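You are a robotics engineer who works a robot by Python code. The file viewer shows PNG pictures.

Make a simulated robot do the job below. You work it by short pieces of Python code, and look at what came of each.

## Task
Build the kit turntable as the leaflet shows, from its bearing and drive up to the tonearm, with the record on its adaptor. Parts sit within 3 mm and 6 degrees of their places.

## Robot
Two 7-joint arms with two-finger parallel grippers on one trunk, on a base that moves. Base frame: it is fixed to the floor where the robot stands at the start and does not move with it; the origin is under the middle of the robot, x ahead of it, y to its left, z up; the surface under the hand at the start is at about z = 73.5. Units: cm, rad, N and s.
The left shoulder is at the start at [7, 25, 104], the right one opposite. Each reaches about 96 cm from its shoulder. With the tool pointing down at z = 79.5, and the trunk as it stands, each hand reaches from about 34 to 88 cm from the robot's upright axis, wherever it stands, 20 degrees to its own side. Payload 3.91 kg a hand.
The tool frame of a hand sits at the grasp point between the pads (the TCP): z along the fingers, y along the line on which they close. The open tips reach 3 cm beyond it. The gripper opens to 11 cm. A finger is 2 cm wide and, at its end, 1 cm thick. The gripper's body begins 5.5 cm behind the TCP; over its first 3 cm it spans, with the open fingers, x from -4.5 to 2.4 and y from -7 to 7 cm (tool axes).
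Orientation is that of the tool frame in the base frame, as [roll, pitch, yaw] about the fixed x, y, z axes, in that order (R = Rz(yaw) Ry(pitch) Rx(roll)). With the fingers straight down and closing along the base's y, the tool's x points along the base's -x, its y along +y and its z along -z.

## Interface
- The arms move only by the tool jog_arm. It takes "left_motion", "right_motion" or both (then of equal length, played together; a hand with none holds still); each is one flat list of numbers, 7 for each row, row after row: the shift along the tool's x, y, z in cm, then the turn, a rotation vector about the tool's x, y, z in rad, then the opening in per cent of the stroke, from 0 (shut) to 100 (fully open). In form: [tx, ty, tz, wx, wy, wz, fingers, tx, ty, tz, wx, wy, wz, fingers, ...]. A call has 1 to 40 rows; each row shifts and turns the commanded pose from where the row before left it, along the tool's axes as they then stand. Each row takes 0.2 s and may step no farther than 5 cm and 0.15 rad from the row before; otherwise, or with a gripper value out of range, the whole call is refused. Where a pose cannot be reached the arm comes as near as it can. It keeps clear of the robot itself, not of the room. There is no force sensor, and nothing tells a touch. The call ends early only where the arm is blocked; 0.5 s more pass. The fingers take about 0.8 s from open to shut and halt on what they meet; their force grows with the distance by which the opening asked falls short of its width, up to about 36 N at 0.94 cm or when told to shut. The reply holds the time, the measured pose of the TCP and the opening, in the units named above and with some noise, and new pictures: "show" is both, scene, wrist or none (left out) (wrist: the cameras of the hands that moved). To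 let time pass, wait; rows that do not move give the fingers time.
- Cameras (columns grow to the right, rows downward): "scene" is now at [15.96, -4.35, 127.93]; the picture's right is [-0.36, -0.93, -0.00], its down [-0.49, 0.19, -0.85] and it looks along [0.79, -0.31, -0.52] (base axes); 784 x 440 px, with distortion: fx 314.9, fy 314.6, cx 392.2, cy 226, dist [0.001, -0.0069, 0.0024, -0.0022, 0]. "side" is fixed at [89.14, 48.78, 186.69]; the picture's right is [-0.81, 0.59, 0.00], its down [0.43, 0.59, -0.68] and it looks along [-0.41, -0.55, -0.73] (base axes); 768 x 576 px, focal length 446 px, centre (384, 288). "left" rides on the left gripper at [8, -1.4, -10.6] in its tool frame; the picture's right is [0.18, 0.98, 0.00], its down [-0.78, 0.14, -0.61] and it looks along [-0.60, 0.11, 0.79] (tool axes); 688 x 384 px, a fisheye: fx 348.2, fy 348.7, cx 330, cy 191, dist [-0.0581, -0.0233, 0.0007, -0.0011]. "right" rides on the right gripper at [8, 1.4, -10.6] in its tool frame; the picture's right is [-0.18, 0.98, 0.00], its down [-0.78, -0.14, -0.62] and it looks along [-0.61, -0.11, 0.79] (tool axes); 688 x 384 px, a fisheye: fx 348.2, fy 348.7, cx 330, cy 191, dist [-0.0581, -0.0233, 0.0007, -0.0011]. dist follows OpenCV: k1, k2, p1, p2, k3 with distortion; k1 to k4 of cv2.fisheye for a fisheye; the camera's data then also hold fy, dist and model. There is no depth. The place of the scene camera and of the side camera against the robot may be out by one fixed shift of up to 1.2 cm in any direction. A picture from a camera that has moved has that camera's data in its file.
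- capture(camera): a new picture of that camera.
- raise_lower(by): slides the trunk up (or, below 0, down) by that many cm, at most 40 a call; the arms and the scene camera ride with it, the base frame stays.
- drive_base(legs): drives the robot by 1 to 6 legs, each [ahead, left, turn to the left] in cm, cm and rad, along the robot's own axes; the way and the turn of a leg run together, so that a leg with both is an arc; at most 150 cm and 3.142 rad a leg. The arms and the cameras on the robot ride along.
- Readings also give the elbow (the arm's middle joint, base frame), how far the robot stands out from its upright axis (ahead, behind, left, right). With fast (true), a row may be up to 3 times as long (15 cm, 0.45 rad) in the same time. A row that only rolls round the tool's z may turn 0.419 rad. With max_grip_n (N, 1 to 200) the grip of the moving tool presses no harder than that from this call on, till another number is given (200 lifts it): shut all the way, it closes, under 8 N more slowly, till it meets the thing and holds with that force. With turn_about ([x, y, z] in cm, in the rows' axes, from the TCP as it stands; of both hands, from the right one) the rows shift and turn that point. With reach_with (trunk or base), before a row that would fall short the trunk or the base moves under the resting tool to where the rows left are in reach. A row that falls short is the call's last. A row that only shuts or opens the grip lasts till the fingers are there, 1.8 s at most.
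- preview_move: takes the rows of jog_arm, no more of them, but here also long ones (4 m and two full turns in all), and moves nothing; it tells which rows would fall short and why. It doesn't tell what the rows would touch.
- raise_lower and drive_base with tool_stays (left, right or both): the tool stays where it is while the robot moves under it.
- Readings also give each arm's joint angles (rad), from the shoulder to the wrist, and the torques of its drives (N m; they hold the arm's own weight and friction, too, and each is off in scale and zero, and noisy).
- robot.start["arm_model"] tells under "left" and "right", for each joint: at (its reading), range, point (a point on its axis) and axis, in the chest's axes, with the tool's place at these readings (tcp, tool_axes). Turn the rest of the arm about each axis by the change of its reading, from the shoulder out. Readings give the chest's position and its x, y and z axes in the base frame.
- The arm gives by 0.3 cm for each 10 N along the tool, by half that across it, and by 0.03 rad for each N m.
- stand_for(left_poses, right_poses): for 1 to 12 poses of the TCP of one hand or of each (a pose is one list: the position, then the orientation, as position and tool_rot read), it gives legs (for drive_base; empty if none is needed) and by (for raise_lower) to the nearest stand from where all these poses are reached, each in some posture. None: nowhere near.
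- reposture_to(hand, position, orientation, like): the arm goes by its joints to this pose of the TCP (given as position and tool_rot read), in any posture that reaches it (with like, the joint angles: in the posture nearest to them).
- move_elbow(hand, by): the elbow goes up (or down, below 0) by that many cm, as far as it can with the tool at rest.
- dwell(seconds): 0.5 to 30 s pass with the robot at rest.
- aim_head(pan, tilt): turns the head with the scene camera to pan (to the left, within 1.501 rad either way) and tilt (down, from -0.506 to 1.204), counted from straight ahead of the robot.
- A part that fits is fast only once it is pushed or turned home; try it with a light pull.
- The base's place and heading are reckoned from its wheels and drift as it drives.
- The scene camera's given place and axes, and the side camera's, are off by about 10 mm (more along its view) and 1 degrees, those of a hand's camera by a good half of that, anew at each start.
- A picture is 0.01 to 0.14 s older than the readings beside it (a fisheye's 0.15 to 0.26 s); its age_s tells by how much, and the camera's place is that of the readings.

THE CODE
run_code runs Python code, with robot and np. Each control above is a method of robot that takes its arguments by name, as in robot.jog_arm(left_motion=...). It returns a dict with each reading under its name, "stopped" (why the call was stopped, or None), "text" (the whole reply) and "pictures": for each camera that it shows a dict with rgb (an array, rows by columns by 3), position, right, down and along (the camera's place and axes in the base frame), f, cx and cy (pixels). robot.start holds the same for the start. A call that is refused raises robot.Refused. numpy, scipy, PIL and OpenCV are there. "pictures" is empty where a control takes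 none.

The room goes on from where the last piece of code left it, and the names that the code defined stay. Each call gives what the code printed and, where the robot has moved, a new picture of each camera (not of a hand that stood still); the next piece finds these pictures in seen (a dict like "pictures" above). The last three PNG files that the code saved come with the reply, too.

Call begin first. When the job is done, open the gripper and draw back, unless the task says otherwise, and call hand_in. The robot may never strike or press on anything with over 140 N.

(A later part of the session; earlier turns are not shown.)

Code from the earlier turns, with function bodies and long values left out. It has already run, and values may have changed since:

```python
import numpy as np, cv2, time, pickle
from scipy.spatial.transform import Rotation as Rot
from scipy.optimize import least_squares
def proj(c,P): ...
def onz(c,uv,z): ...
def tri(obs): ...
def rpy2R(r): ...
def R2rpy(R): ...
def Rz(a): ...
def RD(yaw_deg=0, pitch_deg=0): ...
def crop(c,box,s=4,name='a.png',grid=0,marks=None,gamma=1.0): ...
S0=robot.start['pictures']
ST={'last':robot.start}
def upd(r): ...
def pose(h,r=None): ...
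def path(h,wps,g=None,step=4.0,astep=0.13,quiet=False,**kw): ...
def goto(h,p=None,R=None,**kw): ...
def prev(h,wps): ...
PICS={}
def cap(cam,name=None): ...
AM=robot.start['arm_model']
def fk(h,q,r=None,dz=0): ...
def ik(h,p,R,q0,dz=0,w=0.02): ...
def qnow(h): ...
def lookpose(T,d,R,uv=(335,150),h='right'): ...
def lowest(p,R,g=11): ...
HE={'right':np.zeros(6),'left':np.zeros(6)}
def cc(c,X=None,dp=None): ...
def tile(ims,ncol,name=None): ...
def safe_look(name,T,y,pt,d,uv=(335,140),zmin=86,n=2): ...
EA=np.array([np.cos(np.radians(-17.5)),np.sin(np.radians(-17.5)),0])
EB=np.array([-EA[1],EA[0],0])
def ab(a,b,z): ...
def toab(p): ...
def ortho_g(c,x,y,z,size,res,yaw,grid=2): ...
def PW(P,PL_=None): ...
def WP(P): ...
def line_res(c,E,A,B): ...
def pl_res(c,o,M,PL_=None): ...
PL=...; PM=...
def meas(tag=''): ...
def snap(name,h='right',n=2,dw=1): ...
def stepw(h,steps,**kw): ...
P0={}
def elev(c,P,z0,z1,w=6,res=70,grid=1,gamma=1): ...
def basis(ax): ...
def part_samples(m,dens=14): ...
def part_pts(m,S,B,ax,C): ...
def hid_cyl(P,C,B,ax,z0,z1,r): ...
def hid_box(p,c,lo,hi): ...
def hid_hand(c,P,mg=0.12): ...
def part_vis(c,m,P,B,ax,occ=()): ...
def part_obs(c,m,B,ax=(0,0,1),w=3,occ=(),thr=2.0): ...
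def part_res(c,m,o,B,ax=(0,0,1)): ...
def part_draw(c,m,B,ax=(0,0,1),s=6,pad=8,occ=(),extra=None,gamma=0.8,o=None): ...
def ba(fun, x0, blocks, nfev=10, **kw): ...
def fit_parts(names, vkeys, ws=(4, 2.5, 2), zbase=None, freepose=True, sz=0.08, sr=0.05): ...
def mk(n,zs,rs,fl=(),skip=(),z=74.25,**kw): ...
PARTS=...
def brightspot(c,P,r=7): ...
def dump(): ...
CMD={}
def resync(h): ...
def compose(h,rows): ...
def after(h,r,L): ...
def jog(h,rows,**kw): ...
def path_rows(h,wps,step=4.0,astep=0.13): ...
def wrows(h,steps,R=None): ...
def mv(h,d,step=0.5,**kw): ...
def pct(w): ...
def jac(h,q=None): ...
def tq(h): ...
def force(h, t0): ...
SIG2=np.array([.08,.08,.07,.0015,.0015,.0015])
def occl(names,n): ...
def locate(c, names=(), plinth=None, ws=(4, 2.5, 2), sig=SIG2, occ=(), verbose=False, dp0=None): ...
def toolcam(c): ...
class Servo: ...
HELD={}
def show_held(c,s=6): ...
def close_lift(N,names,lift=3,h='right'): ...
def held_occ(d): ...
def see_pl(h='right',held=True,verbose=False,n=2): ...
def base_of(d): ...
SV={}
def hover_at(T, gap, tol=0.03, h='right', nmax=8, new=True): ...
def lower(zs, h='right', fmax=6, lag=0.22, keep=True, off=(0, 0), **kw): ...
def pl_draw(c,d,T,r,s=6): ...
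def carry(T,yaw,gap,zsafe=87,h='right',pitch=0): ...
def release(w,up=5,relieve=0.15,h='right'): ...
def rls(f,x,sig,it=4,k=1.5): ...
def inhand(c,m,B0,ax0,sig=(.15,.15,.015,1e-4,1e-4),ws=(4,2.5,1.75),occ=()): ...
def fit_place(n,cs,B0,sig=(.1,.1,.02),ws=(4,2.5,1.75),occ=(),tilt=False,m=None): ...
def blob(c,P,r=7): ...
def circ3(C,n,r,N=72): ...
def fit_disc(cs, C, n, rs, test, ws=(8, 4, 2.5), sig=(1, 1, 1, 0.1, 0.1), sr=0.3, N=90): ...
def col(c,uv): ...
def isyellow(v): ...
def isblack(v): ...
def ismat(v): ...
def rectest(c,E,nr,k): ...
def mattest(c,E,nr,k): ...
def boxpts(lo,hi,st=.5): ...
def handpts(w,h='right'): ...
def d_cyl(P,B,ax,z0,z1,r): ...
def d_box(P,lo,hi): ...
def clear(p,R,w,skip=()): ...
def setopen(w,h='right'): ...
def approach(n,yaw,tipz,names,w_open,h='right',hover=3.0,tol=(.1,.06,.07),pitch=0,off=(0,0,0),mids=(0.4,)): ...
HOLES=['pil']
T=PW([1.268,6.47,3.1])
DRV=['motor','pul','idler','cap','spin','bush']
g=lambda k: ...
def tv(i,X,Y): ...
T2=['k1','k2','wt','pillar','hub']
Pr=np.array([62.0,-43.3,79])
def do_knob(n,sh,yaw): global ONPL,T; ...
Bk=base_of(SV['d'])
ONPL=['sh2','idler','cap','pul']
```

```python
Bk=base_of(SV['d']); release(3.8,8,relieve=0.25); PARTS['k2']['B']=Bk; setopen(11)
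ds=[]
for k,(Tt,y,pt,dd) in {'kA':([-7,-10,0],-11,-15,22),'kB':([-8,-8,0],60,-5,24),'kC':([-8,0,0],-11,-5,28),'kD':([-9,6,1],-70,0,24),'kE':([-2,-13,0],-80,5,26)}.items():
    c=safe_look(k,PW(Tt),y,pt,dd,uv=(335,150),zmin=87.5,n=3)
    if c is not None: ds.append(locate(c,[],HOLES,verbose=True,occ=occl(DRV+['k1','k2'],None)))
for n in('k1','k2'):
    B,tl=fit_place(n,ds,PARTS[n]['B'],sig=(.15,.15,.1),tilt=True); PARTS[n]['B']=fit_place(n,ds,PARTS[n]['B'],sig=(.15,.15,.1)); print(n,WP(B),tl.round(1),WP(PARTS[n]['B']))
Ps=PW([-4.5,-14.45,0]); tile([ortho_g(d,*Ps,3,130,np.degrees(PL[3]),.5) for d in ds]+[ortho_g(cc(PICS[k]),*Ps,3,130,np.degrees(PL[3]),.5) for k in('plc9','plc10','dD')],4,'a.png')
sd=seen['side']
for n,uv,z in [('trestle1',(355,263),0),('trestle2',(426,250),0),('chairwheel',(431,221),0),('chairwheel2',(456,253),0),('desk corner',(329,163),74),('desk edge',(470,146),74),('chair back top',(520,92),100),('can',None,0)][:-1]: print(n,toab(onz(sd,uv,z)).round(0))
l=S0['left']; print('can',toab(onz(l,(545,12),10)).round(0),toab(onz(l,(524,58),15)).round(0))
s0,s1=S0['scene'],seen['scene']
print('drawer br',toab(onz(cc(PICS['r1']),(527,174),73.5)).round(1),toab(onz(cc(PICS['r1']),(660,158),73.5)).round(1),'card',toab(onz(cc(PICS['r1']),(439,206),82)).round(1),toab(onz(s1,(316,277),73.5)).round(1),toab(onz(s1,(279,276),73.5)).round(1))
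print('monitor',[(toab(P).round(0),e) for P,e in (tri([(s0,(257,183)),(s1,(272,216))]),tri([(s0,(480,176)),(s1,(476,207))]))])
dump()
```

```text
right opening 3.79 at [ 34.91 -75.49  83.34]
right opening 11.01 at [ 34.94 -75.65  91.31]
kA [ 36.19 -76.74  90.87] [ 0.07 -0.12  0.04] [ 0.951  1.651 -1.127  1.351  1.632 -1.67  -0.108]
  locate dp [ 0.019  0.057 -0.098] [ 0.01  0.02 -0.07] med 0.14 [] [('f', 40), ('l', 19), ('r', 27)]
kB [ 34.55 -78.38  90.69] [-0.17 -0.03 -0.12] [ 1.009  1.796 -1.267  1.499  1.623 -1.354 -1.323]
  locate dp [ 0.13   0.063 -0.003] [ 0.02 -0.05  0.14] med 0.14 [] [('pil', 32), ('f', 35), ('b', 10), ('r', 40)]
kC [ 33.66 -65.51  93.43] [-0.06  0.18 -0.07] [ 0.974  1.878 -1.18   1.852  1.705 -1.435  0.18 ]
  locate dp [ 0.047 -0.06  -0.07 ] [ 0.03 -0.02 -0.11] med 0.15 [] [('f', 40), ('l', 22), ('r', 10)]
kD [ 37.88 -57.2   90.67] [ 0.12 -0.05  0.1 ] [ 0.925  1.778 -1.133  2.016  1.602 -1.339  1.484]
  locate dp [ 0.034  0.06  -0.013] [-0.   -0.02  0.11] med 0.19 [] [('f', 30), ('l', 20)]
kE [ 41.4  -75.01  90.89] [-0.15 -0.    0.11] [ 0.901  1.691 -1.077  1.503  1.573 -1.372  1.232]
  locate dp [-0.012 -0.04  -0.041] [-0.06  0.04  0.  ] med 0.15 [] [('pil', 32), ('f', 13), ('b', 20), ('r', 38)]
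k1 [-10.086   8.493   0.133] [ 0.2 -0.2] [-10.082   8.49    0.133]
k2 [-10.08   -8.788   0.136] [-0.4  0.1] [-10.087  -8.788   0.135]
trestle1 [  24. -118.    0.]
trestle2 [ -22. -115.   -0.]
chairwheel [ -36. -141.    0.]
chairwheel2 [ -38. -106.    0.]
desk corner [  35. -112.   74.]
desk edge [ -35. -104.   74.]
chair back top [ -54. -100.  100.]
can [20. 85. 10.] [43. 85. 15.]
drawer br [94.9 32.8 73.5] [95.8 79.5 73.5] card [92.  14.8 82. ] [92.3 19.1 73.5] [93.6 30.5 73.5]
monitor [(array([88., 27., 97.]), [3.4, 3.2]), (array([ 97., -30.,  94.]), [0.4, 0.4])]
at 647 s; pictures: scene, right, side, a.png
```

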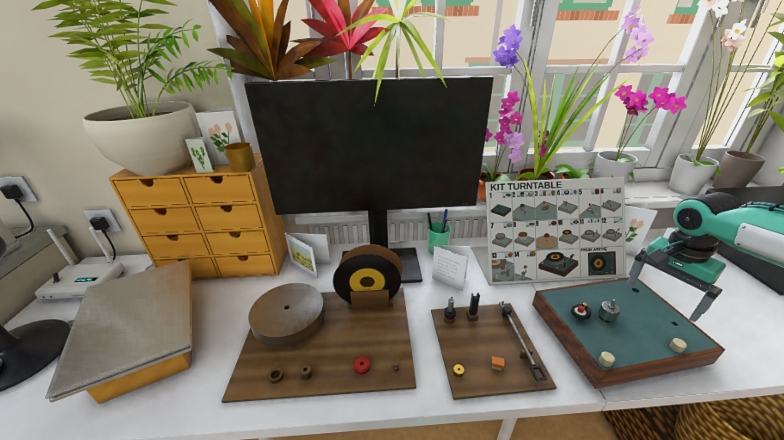

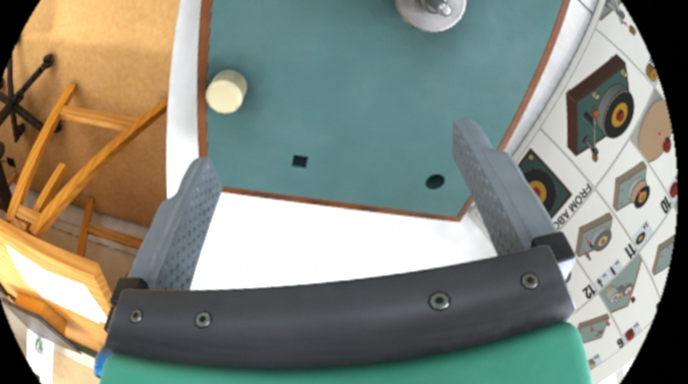

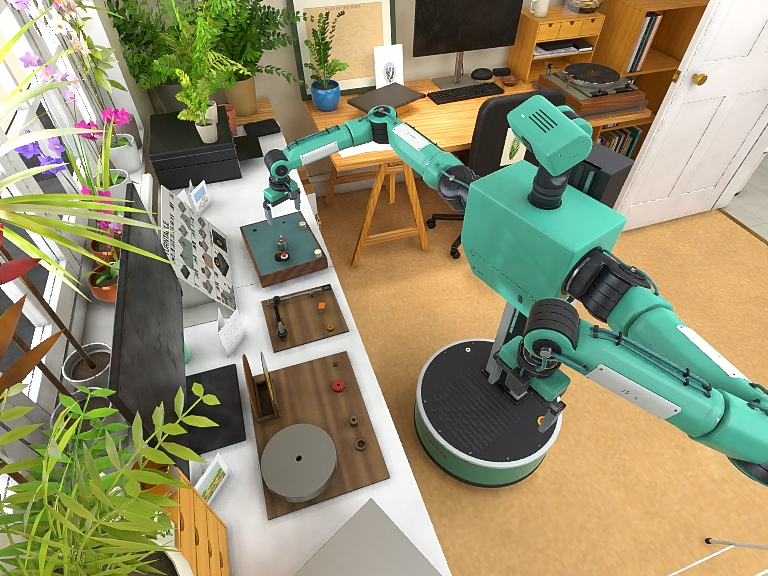

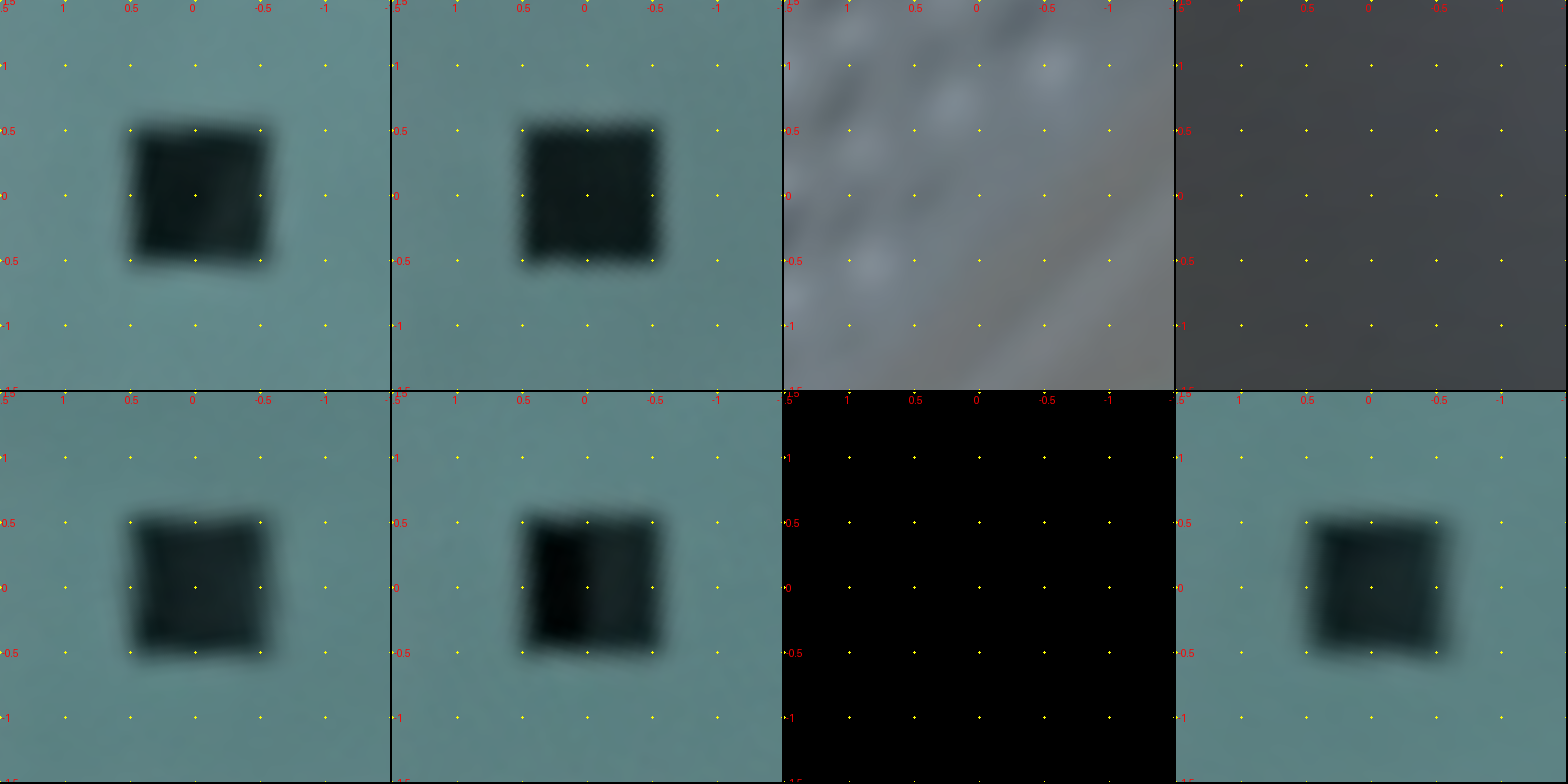

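```python
PM['sq']=[-4.49,-14.485,.54]
def fake(a0,b0,head,z=113.8):
    Rr=Rz(np.radians(head)); return {'chest position':ab(a0,b0,z)+Rr@[.3,0,0],'chest axes':Rr.T}
def ik2(h,p,R,q0,ch,w=0.02):
    rg=np.array(AM[h]['range']); q0=np.clip(q0,rg[:,0]+1e-3,rg[:,1]-1e-3)
    def f(q):
        pp,RR,_=fk(h,q,ch); return np.r_[pp-p,30*Rot.from_matrix(RR@R.T).as_rotvec(),w*(q-q0)]
    s=least_squares(f,q0,bounds=(rg[:,0],rg[:,1])); P=fk(h,s.x,ch)[2]
    return s.x.round(2),round(np.linalg.norm(s.fun[:6]),2),toab(P[3]).round(0)
Cp=PARTS['plat']['B']; print(qnow('left'),qnow('right'))
for (a0,b0,hd) in((10,24.5,-17.5),(10,15,-17.5),(10,30,-35)):
    ch=fake(a0,b0,hd); u=EA*0.5+EB*0.866
    pr=Cp-u*9.3+[0,0,3.3]; pl_=Cp+u*9.3+[0,0,3.3]
    print((a0,b0,hd),'R',ik2('right',pr,RD(42.5),np.array([1.2,1.3,-1.4,1.7,1.5,-1.4,-.5]),ch))
    print('   L',ik2('left',pl_,RD(-137.5),np.array([1.4,1.0,-1.5,1.5,1.6,-1.4,2.5]),ch),ik2('left',pl_,RD(-137.5),np.array([1.4,1.0,-1.5,1.5,-1.5,1.4,0]),ch))
l=cap('left'); crop(l,(400,0,688,260),4,'a.png',grid=20)
print(toab(onz(seen['side'],(707,541),90)),toab(onz(seen['side'],(707,541),60)))
```

```text
[ 2.016  1.093 -1.496  2.061  1.988 -1.874  1.042] [ 0.901  1.691 -1.077  1.503  1.573 -1.372  1.232]
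(10, 24.5, -17.5) R (array([ 1.23,  0.44, -1.5 ,  1.54,  1.27, -1.48,  0.05]), np.float64(0.0), array([ 52., -15., 102.]))
   L (array([ 1.1 ,  0.03, -2.01,  0.03,  2.86, -0.93,  3.  ]), np.float64(36.03), array([52., 49., 95.])) (array([ 1.31,  0.29, -1.56,  1.14, -1.77,  1.42,  1.92]), np.float64(0.0), array([ 55.,  59., 104.]))
(10, 15, -17.5) R (array([ 1.24,  0.22, -1.52,  1.39,  1.26, -1.49,  0.13]), np.float64(0.0), array([ 54., -17., 101.]))
   L (array([ 1.17,  0.17, -2.17,  0.03,  2.86, -1.16,  3.  ]), np.float64(33.78), array([53., 45., 98.])) (array([ 1.31,  0.47, -1.55,  1.23, -1.76,  1.4 ,  1.82]), np.float64(0.0), array([ 52.,  57., 105.]))
(10, 30, -35) R (array([ 1.27,  0.12, -1.55,  1.27,  1.29, -1.47, -0.2 ]), np.float64(0.0), array([ 45., -10., 102.]))
   L (array([ 1.04,  0.27, -1.85,  0.03,  2.86, -0.98,  3.  ]), np.float64(39.0), array([59., 50., 94.])) (array([ 1.27,  0.65, -1.51,  1.43, -1.79,  1.42,  2.14]), np.float64(0.0), array([ 61.,  64., 104.]))
[ 3.42  71.431 90.   ] [-17.345  70.842  60.   ]
at 647 s; pictures: a.png
```

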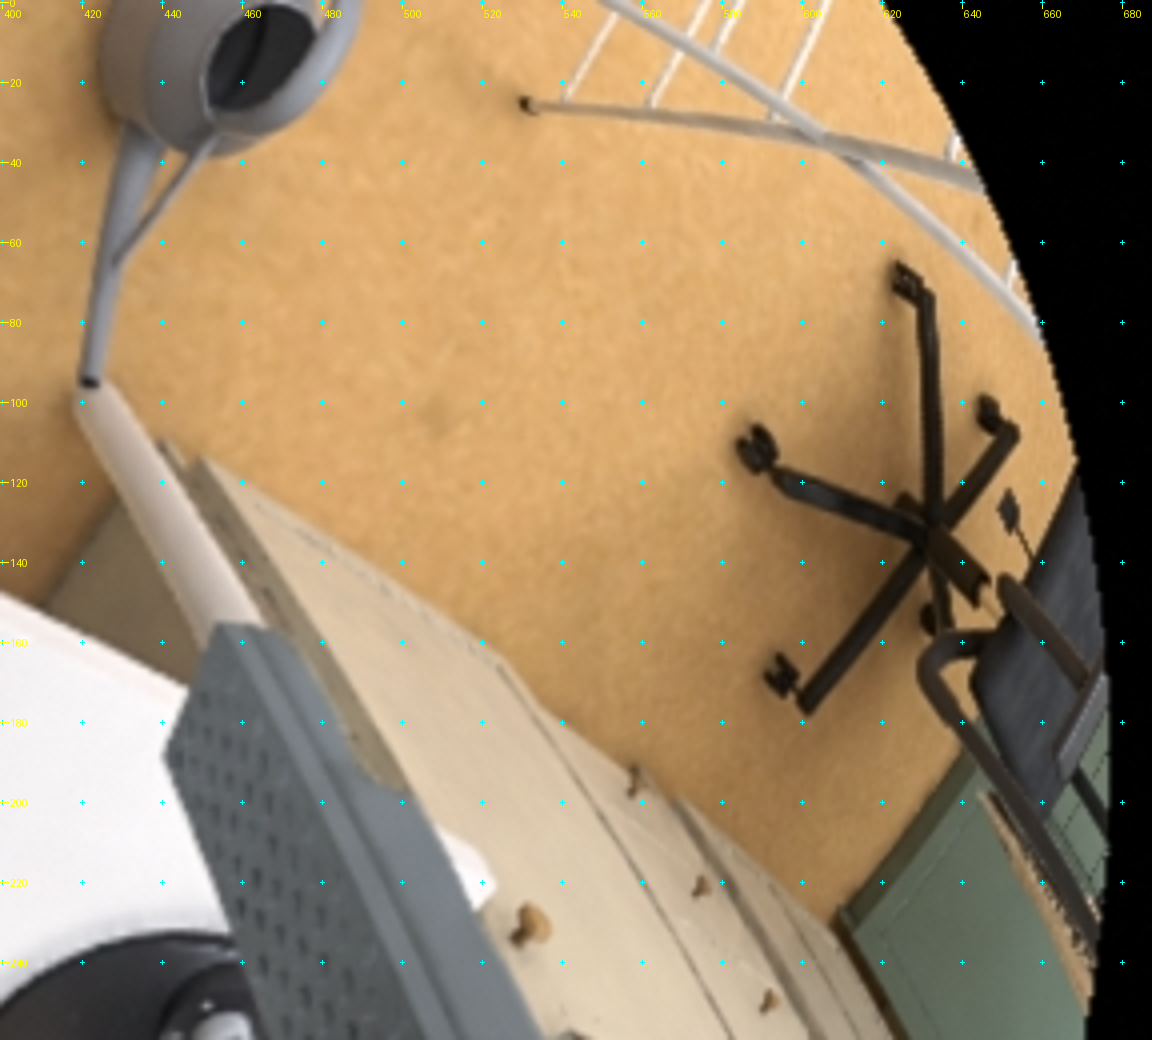

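```python
l0=S0['left']; print('fan base',toab(onz(l0,(580,225),75)).round(0),toab(onz(l,(445,262),75)).round(0),'rack foot',toab(onz(l,(531,26),0)).round(0))
for z in(95,100,105): print(z,toab(onz(l0,(598,290),z)).round(0),toab(onz(l0,(620,300),z)).round(0))
def look2(h,name,T,y,pt,d,uv=(335,140),zmin=86,n=2):
    R=RD(y,pt); d2=d
    while lowest(lookpose(T,d2,R,uv,h),R)<zmin and d2<d+25: d2+=0.5
    p=lookpose(T,d2,R,uv,h); q,e=ik(h,p,R,qnow(h))
    cl=clear(p,R,11); 
    if e>0.05 or cl['rec']<2.5: print(name,'skip',e,cl['rec']); return None
    goto(h,p,R,quiet=True); c=snap(name,h,n=n); print(name,c['tp'],c['q'],toab(np.array(ST['last'][h+'_elbow'])).round(0)); return c
path('right',[((40,-62,100),RD(-17))],quiet=True)
upd(robot.dwell(seconds=.5)); resync('left')
path('left',[((55,20,108),RD(-17)),((62,8,100),RD(-17))])
Tl=np.array([74,2,78.]); LK=[]
for i,(Tt,y,pt,dd) in enumerate([(Tl,-17,0,28),(Tl,-17,22,28),(Tl+[-6,-6,0],-60,10,28),(Tl+[-6,-3,0],-100,0,27),(Tl+[-8,-4,0],-60,-20,27),(Tl+[-8,-4,0],20,-15,27),(Tl+[-5,0,0],55,0,27),(Tl+[-6,-2,0],20,20,27),(Tl+[-4,0,0],-17,-22,27)]):
    if look2('left','L%d'%i,Tt,y,pt,dd,zmin=88) is not None: LK.append('L%d'%i)
tile([PICS[k]['rgb'][:300,70:620] for k in LK],3,'a.png')
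```

```text
fan base [67. 89. 75.] [68. 91. 75.] rack foot [ -0. 116.   0.]
95 [69. 84. 95.] [ 69. 105.  95.]
100 [ 66.  71. 100.] [ 66.  88. 100.]
105 [ 63.  57. 105.] [ 63.  71. 105.]
left at [ 62.2    8.1  100.15] err [0.2  0.1  0.15] deg [ 0.16  0.01 -0.05] open 10.99
L0 [68.43  2.25 91.89] [ 1.58   0.236 -1.674  1.236  1.609 -1.473  0.7  ] [ 34.  45. 115.]
L1 [60.65  4.31 91.37] [ 1.607  0.482 -1.751  1.826  1.206 -1.218  1.138] [ 29.  53. 115.]
L2 [62.51  2.45 91.24] [ 1.616  0.396 -1.723  1.581  1.587 -1.257  0.14 ] [ 31.  50. 115.]
L3 [67.49  4.52 91.16] [ 1.6    0.293 -1.719  1.306  1.634 -1.44  -0.738] [ 33.  47. 115.]
L4 [64.75 -2.46 91.74] [ 1.644 -0.028 -1.834  1.019  1.761 -1.735 -0.03 ] [ 38.  35. 116.]
L5 [65.02 -3.66 91.87] [ 1.614  0.108 -1.763  1.094  1.948 -1.494  1.29 ] [ 37.  40. 115.]
L6 [67.05 -3.3  91.11] [ 1.703  0.101 -1.888  1.189  1.81  -1.342  1.993] [ 36.  40. 118.]
L7 [56.94 -5.74 91.3 ] [ 1.848  0.065 -2.004  1.67   1.473 -1.26   1.967] [ 36.  38. 124.]
L8 [69.69  0.72 91.94] [ 1.597 -0.052 -1.84   0.668  1.951 -1.777  0.405] [ 38.  34. 115.]
at 672 s; pictures: scene, right, left, side, a.png
```

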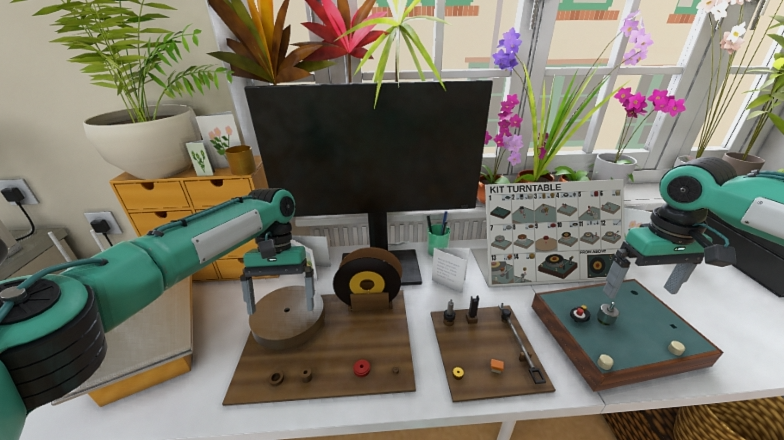

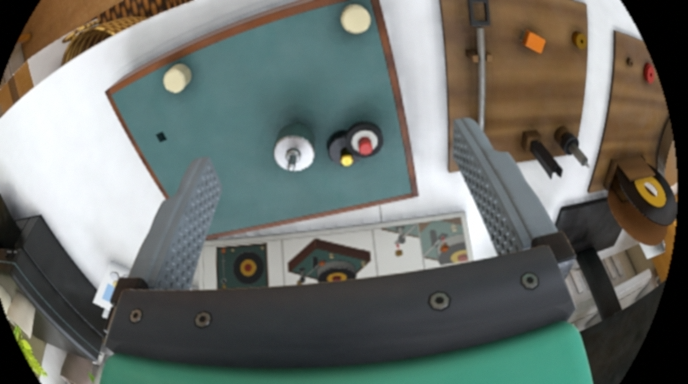

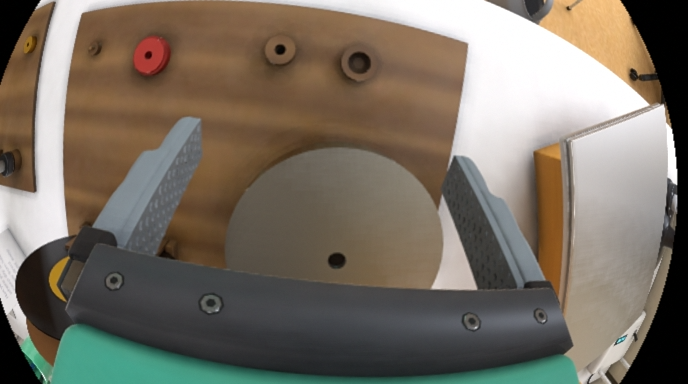

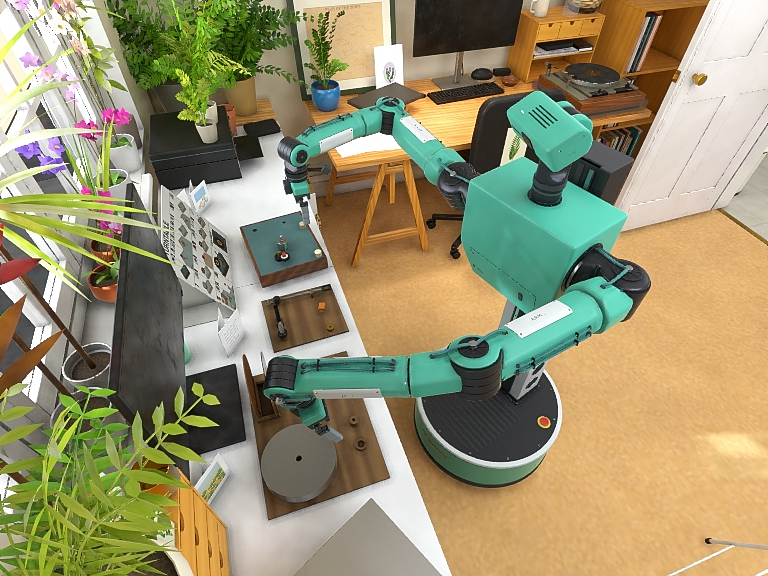

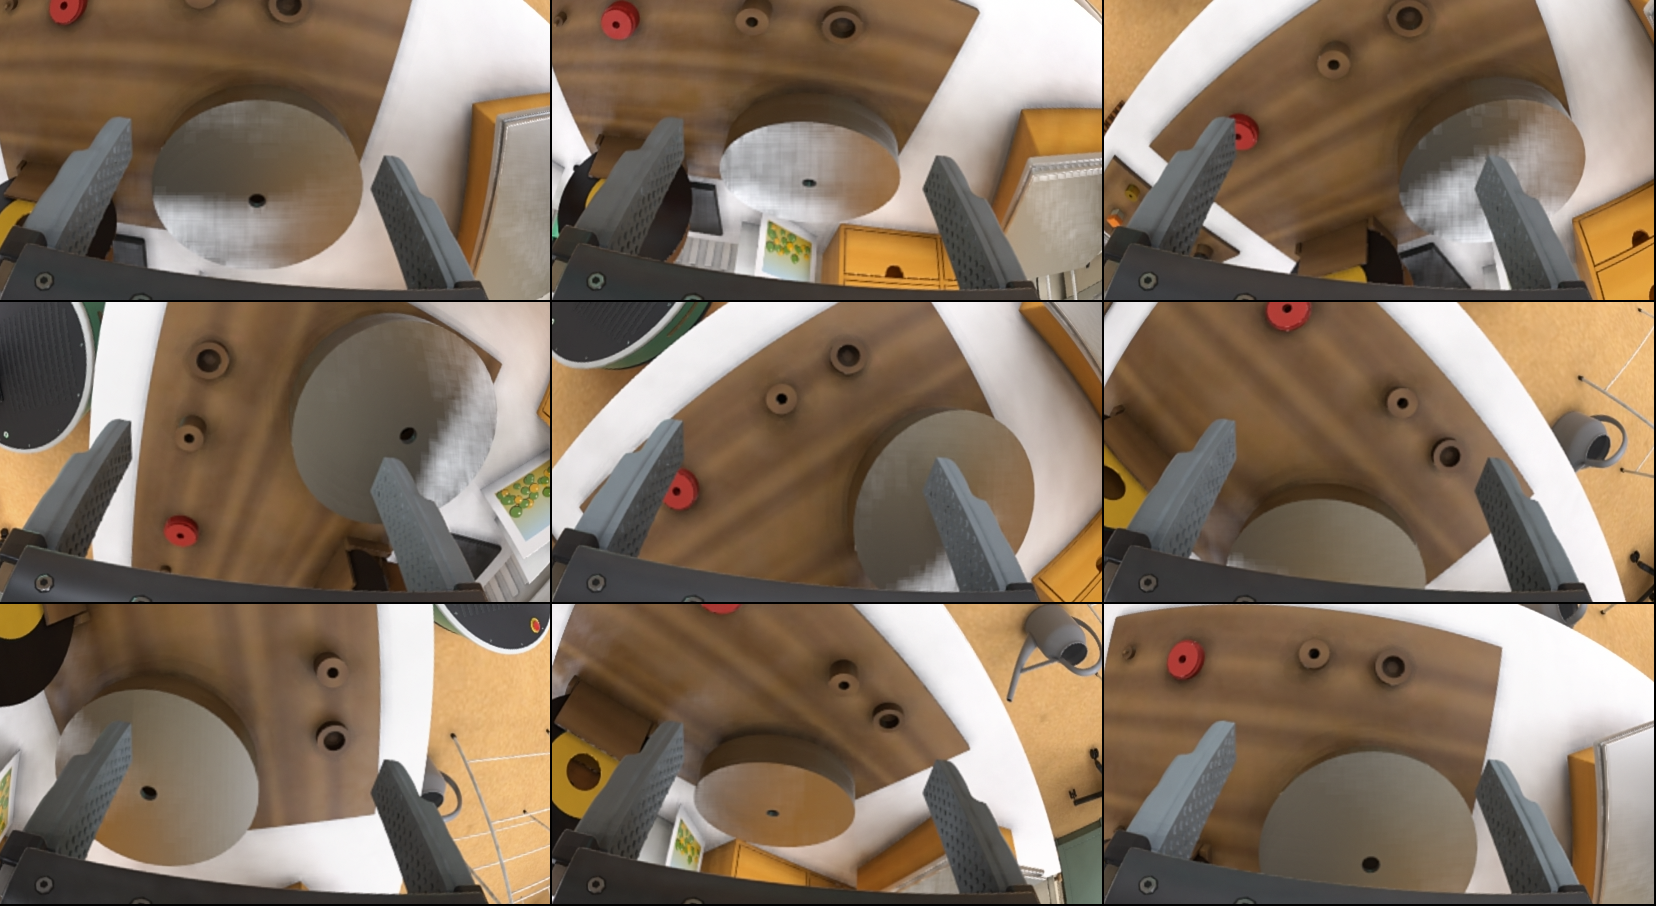

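```python
def tl_(i,X,Y): return ('L%d'%i,(X-552*(i%3)+70,Y-302*(i//3)))
Pp=PARTS['plat']['B']+[0,0,3.405]; Pa=PARTS['adap']['B']+[0,0,1.19]
oo=[(Pp,o) for o in(tl_(0,257,200),tl_(1,809,183),tl_(3,408,435),tl_(6,149,793),tl_(7,772,813),tl_(8,1370,864))]+[(Pa,o) for o in(tl_(0,63,5),tl_(1,616,25),tl_(3,180,535),tl_(4,676,491),tl_(5,1287,315),tl_(8,1182,659))]
oh=[tl_(1,751,21),tl_(2,1333,65),tl_(3,189,438),tl_(4,782,399),tl_(5,1402,403),tl_(6,333,672),tl_(7,844,685),tl_(8,1314,653)]
s=least_squares(lambda x:np.concatenate([proj(cc(PICS[k],x[:6]),P)[0]-uv for P,(k,uv) in oo]+[proj(cc(PICS[k],x[:6]),x[6:9])[0]-uv for k,uv in oh]),np.r_[np.zeros(6),61.87,-.95,76.2]); print(s.x,np.std(s.fun))
HE['left']=s.x[:6]; P0['hold']=s.x[6:9]
P0['ring'],e=tri([(cc(PICS[k]),uv) for k,uv in(tl_(3,208,359),tl_(4,849,356),tl_(5,1449,457),tl_(6,334,739),tl_(8,1393,666))]); print(P0['ring'],e)
PARTS['hold']=mk('hold',[0,P0['hold'][2]-74.32],[1.15],[(1,.42)],z=74.32); PARTS['ring']=mk('ring',[0,1.0],[1.5],[(1,.92)],z=74.32)
T1=['adap','plat','hold','ring']
def cal_left(ws=(4,2.5,2)):
    for w in ws:
        O=[(k,n,part_obs(cc(PICS[k]),PARTS[n],PARTS[n]['B'],w=w)) for k in LK for n in T1]; O=[o for o in O if o[2] is not None]
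        ix={k:np.arange(12+6*i,18+6*i) for i,k in enumerate(LK)}; ip={'hold':[6,7,8],'ring':[9,10,11]}
        x0=np.r_[HE['left'],PARTS['hold']['B'],PARTS['ring']['B'],np.concatenate([PICS[k].get('dp',np.zeros(6)) for k in LK])]
        xp=np.r_[x0[:12],np.zeros(6*len(LK))]; sg=np.r_[np.ones(6),[1,1,.1]*2,np.tile(SIG2,len(LK))]
        fun=lambda x:np.concatenate([part_res(cc(PICS[k],x[:6],x[ix[k]]),PARTS[n],o,x[ip[n]] if n in ip else PARTS[n]['B'])/.4 for k,n,o in O]+[(x-xp)/sg])
        blocks=[(len(o[0]),list(range(6))+list(ix[k])+ip.get(n,[])) for k,n,o in O]+[(1,[j]) for j in range(len(x0))]
        x,r,Hh=ba(fun,x0,blocks,5,nprior=len(x0)); HE['left']=x[:6]; PARTS['hold']['B']=x[6:9]; PARTS['ring']['B']=x[9:12]
        for k in LK: PICS[k]['dp']=x[ix[k]]
        print(x[:12],np.median(np.abs(r[:-len(x0)]))*.4)
    print(np.sqrt(np.diag(np.linalg.inv(Hh)))[:6])
cal_left()
fit_parts(['hold','ring'],LK,ws=(2.5,2),freepose=False); cal_left((2,1.75))
for k in LK: print(k,PICS[k]['dp'][:3],np.degrees(PICS[k]['dp'][3:]).round(2))
c=PICS['L8']; t=toolcam(c); o=c['open']/2+.1
tile([crop(c,(150,90,510,230),4,None,marks=proj(t,[(x,s*y,3) for s in(-1,1) for x in(-1,1) for y in(o,o+.9)])),part_draw(cc(PICS['L7']),PARTS['plat'],PARTS['plat']['B'],s=4)],1,'a.png'); dump()
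```

```text
[-0.579  0.284  0.632  0.02  -0.005  0.018 61.888 -0.899 76.325] 1.4692941127767896
[63.845  5.361 74.976] [1.1, 1.9, 2.8, 2.9, 1.2]
[-0.426  0.108  0.931  0.009 -0.001  0.015 61.9   -0.987 74.226 63.833  5.213 74.282] 0.26552110785490474
[-0.42   0.117  0.937  0.009 -0.001  0.015 61.898 -0.99  74.223 63.835  5.21  74.28 ] 0.21958381122693457
[-0.424  0.114  0.936  0.009 -0.001  0.015 61.899 -0.991 74.219 63.834  5.209 74.279] 0.2117560200807449
[0.029 0.03  0.026 0.001 0.001 0.001]
med px 0.11978465613080182
hold [61.893 -0.988 74.278] zs [0.   1.98] rs [1.191] fl [0.422]
ring [63.836  5.206 74.286] zs [0.    0.979] rs [1.494] fl [0.941]
[-0.419  0.112  0.931  0.009 -0.001  0.014 61.893 -0.991 74.259 63.836  5.209 74.271] 0.14269376927566366
[-0.419  0.111  0.931  0.009 -0.001  0.014 61.893 -0.992 74.258 63.836  5.209 74.269] 0.13364005167661577
[0.029 0.03  0.025 0.001 0.001 0.001]
L0 [-0.031  0.039  0.077] [ 0.01 -0.04 -0.02]
L1 [ 0.02   0.011 -0.101] [ 0.01  0.12 -0.12]
L2 [-0.046 -0.063 -0.048] [-0.03 -0.03 -0.01]
L3 [ 0.054 -0.067 -0.011] [-0.03 -0.03 -0.03]
L4 [ 0.077 -0.145 -0.035] [-0.02 -0.04  0.12]
L5 [-0.11  -0.049 -0.119] [ 0.05  0.04 -0.  ]
L6 [-0.029  0.074  0.129] [ 0.04 -0.05 -0.09]
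L7 [-0.16  -0.154  0.043] [-0.06  0.01  0.12]
L8 [ 0.024 -0.006 -0.02 ] [-0.    0.05 -0.01]
at 672 s; pictures: a.png
```

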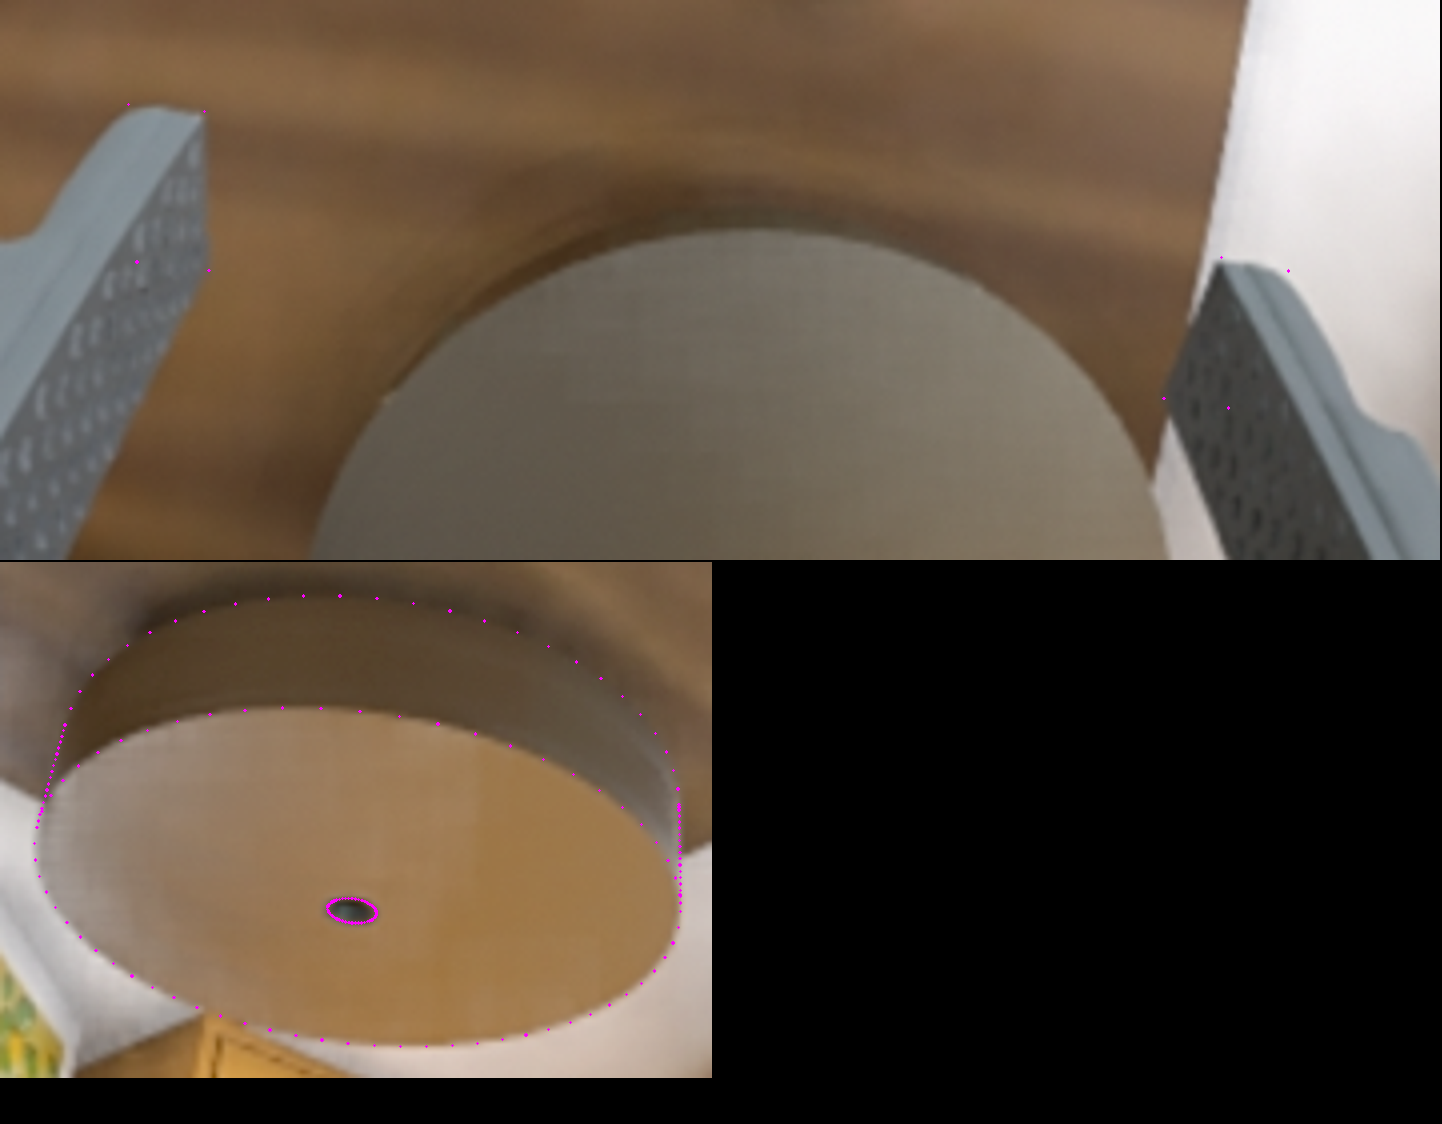

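```python
lib11=r'''
WT={'R':np.eye(3),'t':np.zeros(3)}
def xf_read(r,R,t):
    for h in('left','right'):
        if h+'_position' in r:
            r[h+'_position']=list(R@np.array(r[h+'_position'])+t); r[h+'_tool_rot']=list(R2rpy(R@rpy2R(r[h+'_tool_rot']))); r[h+'_elbow']=list(R@np.array(r[h+'_elbow'])+t)
    if 'chest position' in r:
        r['chest position']=list(R@np.array(r['chest position'])+t); r['chest axes']=(np.array(r['chest axes'])@R.T).tolist()
def upd(r):
    xf_read(r,WT['R'],WT['t'])
    for k,c in (r.get('pictures') or {}).items():
        if k!='side':
            c['position']=WT['R']@c['position']+WT['t']
            for a in('right','down','along'): c[a]=WT['R']@c[a]
    if 'left_position' in r or 'right_position' in r:
        d=dict(ST['last']); d.update(r); ST['last']=d
    return r
def shift_world(dyaw,dt,about):
    # the robot really stands turned by dyaw about 'about' and shifted by dt against its reckoning
    R=Rz(dyaw); t=np.array(about)-R@np.array(about)+np.array(dt)
    WT['R']=R@WT['R']; WT['t']=R@WT['t']+t
    d=dict(ST['last']); xf_read(d,R,t); ST['last']=d
    for h in CMD: CMD[h]=(R@CMD[h][0]+t,R@CMD[h][1])
def basepose():
    x,y,hd=ST['last']['robot x, y, heading']; p=WT['R']@[x,y,0]+WT['t']; return p,hd+np.arctan2(WT['R'][1,0],WT['R'][0,0])
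def ride(f,**kw):
    # base or trunk moves, the commanded hand poses ride along
    p0,h0=basepose(); z0=ST['last']['chest position'][2]
    r=upd(f(**kw)); upd(robot.dwell(seconds=1.0))
    if r['stopped']: print('STOPPED',r['stopped'])
    p1,h1=basepose(); R=Rz(h1-h0); dz=ST['last']['chest position'][2]-z0
    for h in CMD: CMD[h]=(R@(CMD[h][0]-p0)+p1+[0,0,dz],R@CMD[h][1])
    print('base ab',toab(p1)[:2].round(2),'heading',round(np.degrees(h1),2),'chest z',round(ST['last']['chest position'][2],2),[(h,(pose(h)[0]-CMD[h][0]).round(2)) for h in CMD])
    return r
def drive_to(a,b,head=None):
    p,hd=basepose(); d=Rz(-hd)@(ab(a,b,0)-p); legs=[[float(d[0]),float(d[1]),0.0]]
    if head is not None: legs.append([0.,0.,float(np.radians(head)-hd)])
    return ride(robot.drive_base,legs=legs)
def relocate(c,names=(),plinth=None,ws=(12,7,4,2.5,2),apply=True,occ=()):
    sig=np.array([.8,.8,.08,.0015,.0015,.012]); d=locate(c,names,plinth,ws=ws,sig=sig,verbose=True,occ=occ); dp=c['dp']
    if apply: shift_world(dp[5],[dp[0],dp[1],0],c['tp'])
    return d
'''
open('/workdir/lib11.py','w').write(lib11); exec(lib11)
path('left',[((64,4,100),RD(-17)),((50,20,104),RD(-60))])
path('right',[((46,-40,104),RD(10)),((48,-22,104),RD(30))])
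r=drive_to(10,20,-17.5); print(r['text'])
```

```text
left at [ 49.96  20.1  103.75] err [-0.04  0.1  -0.25] deg [-0.17  0.07 -0.02] open 10.99
right at [ 47.87 -21.89 104.02] err [-0.13  0.11  0.02] deg [-0.44  0.01 -0.17] open 11.01
base ab [ 9.94 19.42] heading -17.19 chest z 114.05 [('right', array([ 0.14, -0.11, -0.07])), ('left', array([ 0.1 ,  0.22, -0.04]))]
t: 680.0
left_position: [69.0, 19.73, 103.79]
left_tool_rot: [-3.139, 0.003, 1.787]
left_opening: 10.99
left_joint angles: [1.937, 0.843, -1.765, 2.044, 1.82, -1.534, 0.126]
left_joint torques: [20.96, 1.83, 10.83, -4.22, -0.06, -0.19, -0.42]
left_elbow: [63.13, 56.71, 124.02]
right_position: [54.47, -20.03, 103.93]
right_tool_rot: [-3.14, 0.001, -2.926]
right_opening: 11.01
right_joint angles: [1.56, 0.899, -1.295, 2.108, 1.7, -1.803, 0.702]
right_joint torques: [19.46, -0.8, 9.39, -0.77, -0.08, -0.36, 0.21]
right_elbow: [30.65, -47.07, 114.39]
trunk travel left (down, up): [-57.6, 36.4]
robot x, y, heading: [15.32, 15.53, -0.301]
stands out: [56.5, 29.0, 61.1, 62.7]
chest position: [15.66, 15.45, 114.05]
chest axes: [[0.9537, -0.3006, -0.0036], [0.3006, 0.9537, -0.0004], [0.0036, -0.0007, 1.0]]
head pan, tilt: [-0.374, 0.548]
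at 681 s; pictures: scene, right, left, side
```

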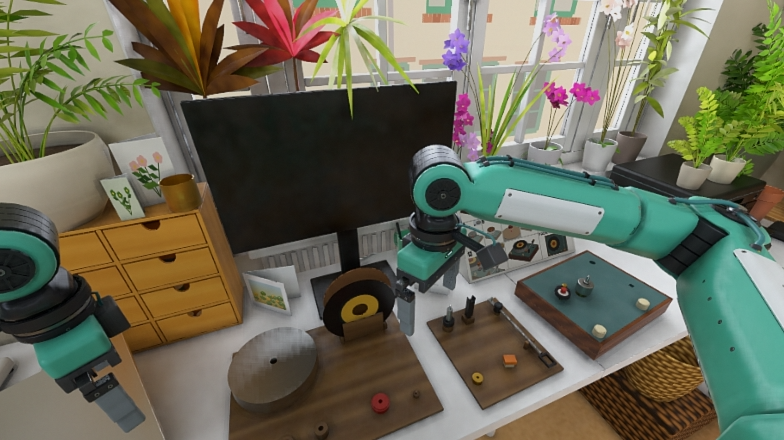

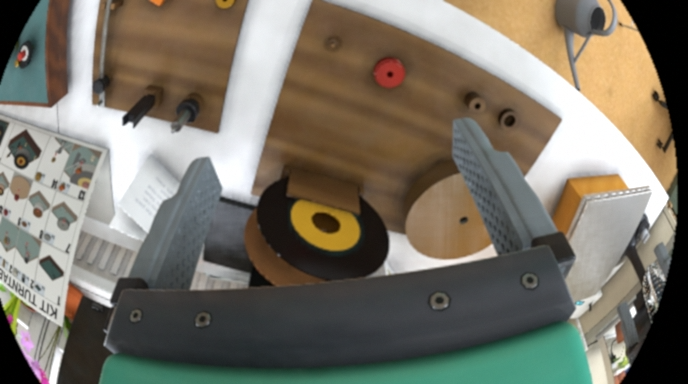

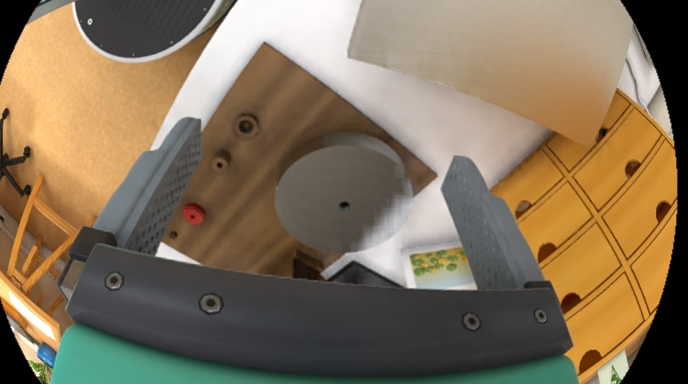

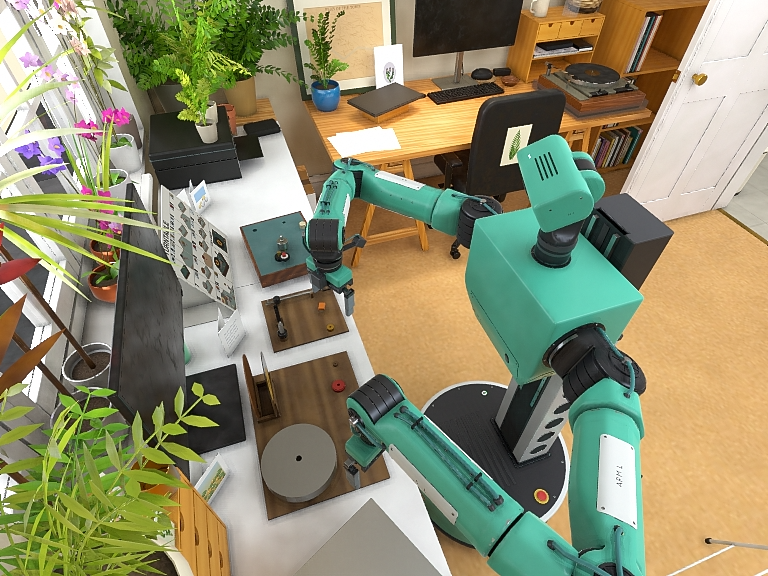

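```python
sd=seen['side']; print('tower',toab(onz(sd,(626,275),20)).round(0),toab(onz(sd,(642,240),50)).round(0),toab(onz(sd,(600,208),50)).round(0))
c=snap(None,'left'); d=relocate(c,T1)
c=snap(None,'left'); d=locate(c,T1,verbose=True)
c2=snap(None,'right'); d2=locate(c2,T1+T2,verbose=True)
r=upd(robot.aim_head(pan=0.06,tilt=0.8))
Cp=PARTS['plat']['B'].copy(); U=EA*0.5+EB*np.sqrt(.75); WO=7.0
DX=1+np.sqrt(81-(WO/2+.05)**2); print(DX)
RR,RL=RD(42.5),RD(-137.5); ZT=Cp[2]+0.2+3.04
def pp(h,gap,z): return np.r_[(Cp+(-1 if h=='right' else 1)*U*(DX+gap))[:2],z]
for h,R in(('right',RR),('left',RL)):
    print(h,{k:round(float(v),2) for k,v in clear(pp(h,1,ZT),R,WO).items()},toab(pp(h,1,ZT)))
    setopen(WO,h)
prev('left',[(pp('left',1,95),RL),(pp('left',1,ZT),RL)]); prev('right',[(pp('right',1,100),RR),(pp('right',1,ZT),RR)])
path('left',[(pp('left',1,100),RL),(pp('left',1,88),RL)],step=3); path('right',[(pp('right',1,102),RR),(pp('right',1,88),RR)],step=3)
print(qnow('left'),qnow('right'),toab(np.array(ST['last']['left_elbow'])),toab(np.array(ST['last']['right_elbow'])))
```

```text
tower [-104.  -42.   20.] [-95. -38.  50.] [-93. -65.  50.]
  locate dp [ 0.162 -0.068  0.039] [ 0.08 -0.14 -0.16] med 0.35 [171, 147, 108, 139] []
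  locate dp [-0.005  0.007  0.037] [ 0.07 -0.15 -0.01] med 0.36 [171, 150, 107, 142] []
  locate dp [-0.114  0.13   0.002] [ 0.01  0.02 -0.02] med 0.65 [188, 86, 105, 140, 24, 194, 90] []
9.27027810898763
right {'rec': 1.78, 'rack': 4.43, 'tray': 1.52, 'adap': 10.54, 'plat': 0.92, 'hold': 4.79, 'ring': 7.44} [69.873 15.601 78.883]
right opening 6.98 at [ 54.451 -20.077 103.89 ]
left {'rec': 14.21, 'rack': 16.29, 'tray': 1.52, 'adap': 29.07, 'plat': 0.92, 'hold': 20.3, 'ring': 16.57} [80.143 33.389 78.883]
left opening 7.0 at [ 69.081  19.502 103.77 ]
every row is in reach
every row is in reach
left at [86.609  7.993 88.06 ] err [0.135 0.249 0.06 ] deg [ 0.01 -0.07  0.31] open 7.0
right at [71.15  -6.254 87.89 ] err [-0.181 -0.121 -0.11 ] deg [-0.03 -0.1  -0.4 ] open 6.98
[ 1.574  0.44  -1.775  1.295  1.625 -1.372 -1.237] [ 1.365  0.374 -1.485  1.592  1.374 -1.581  0.166] [ 54.318  59.477 114.61 ] [ 54.152 -18.434 107.26 ]
at 694 s; pictures: scene, right, left, side
```

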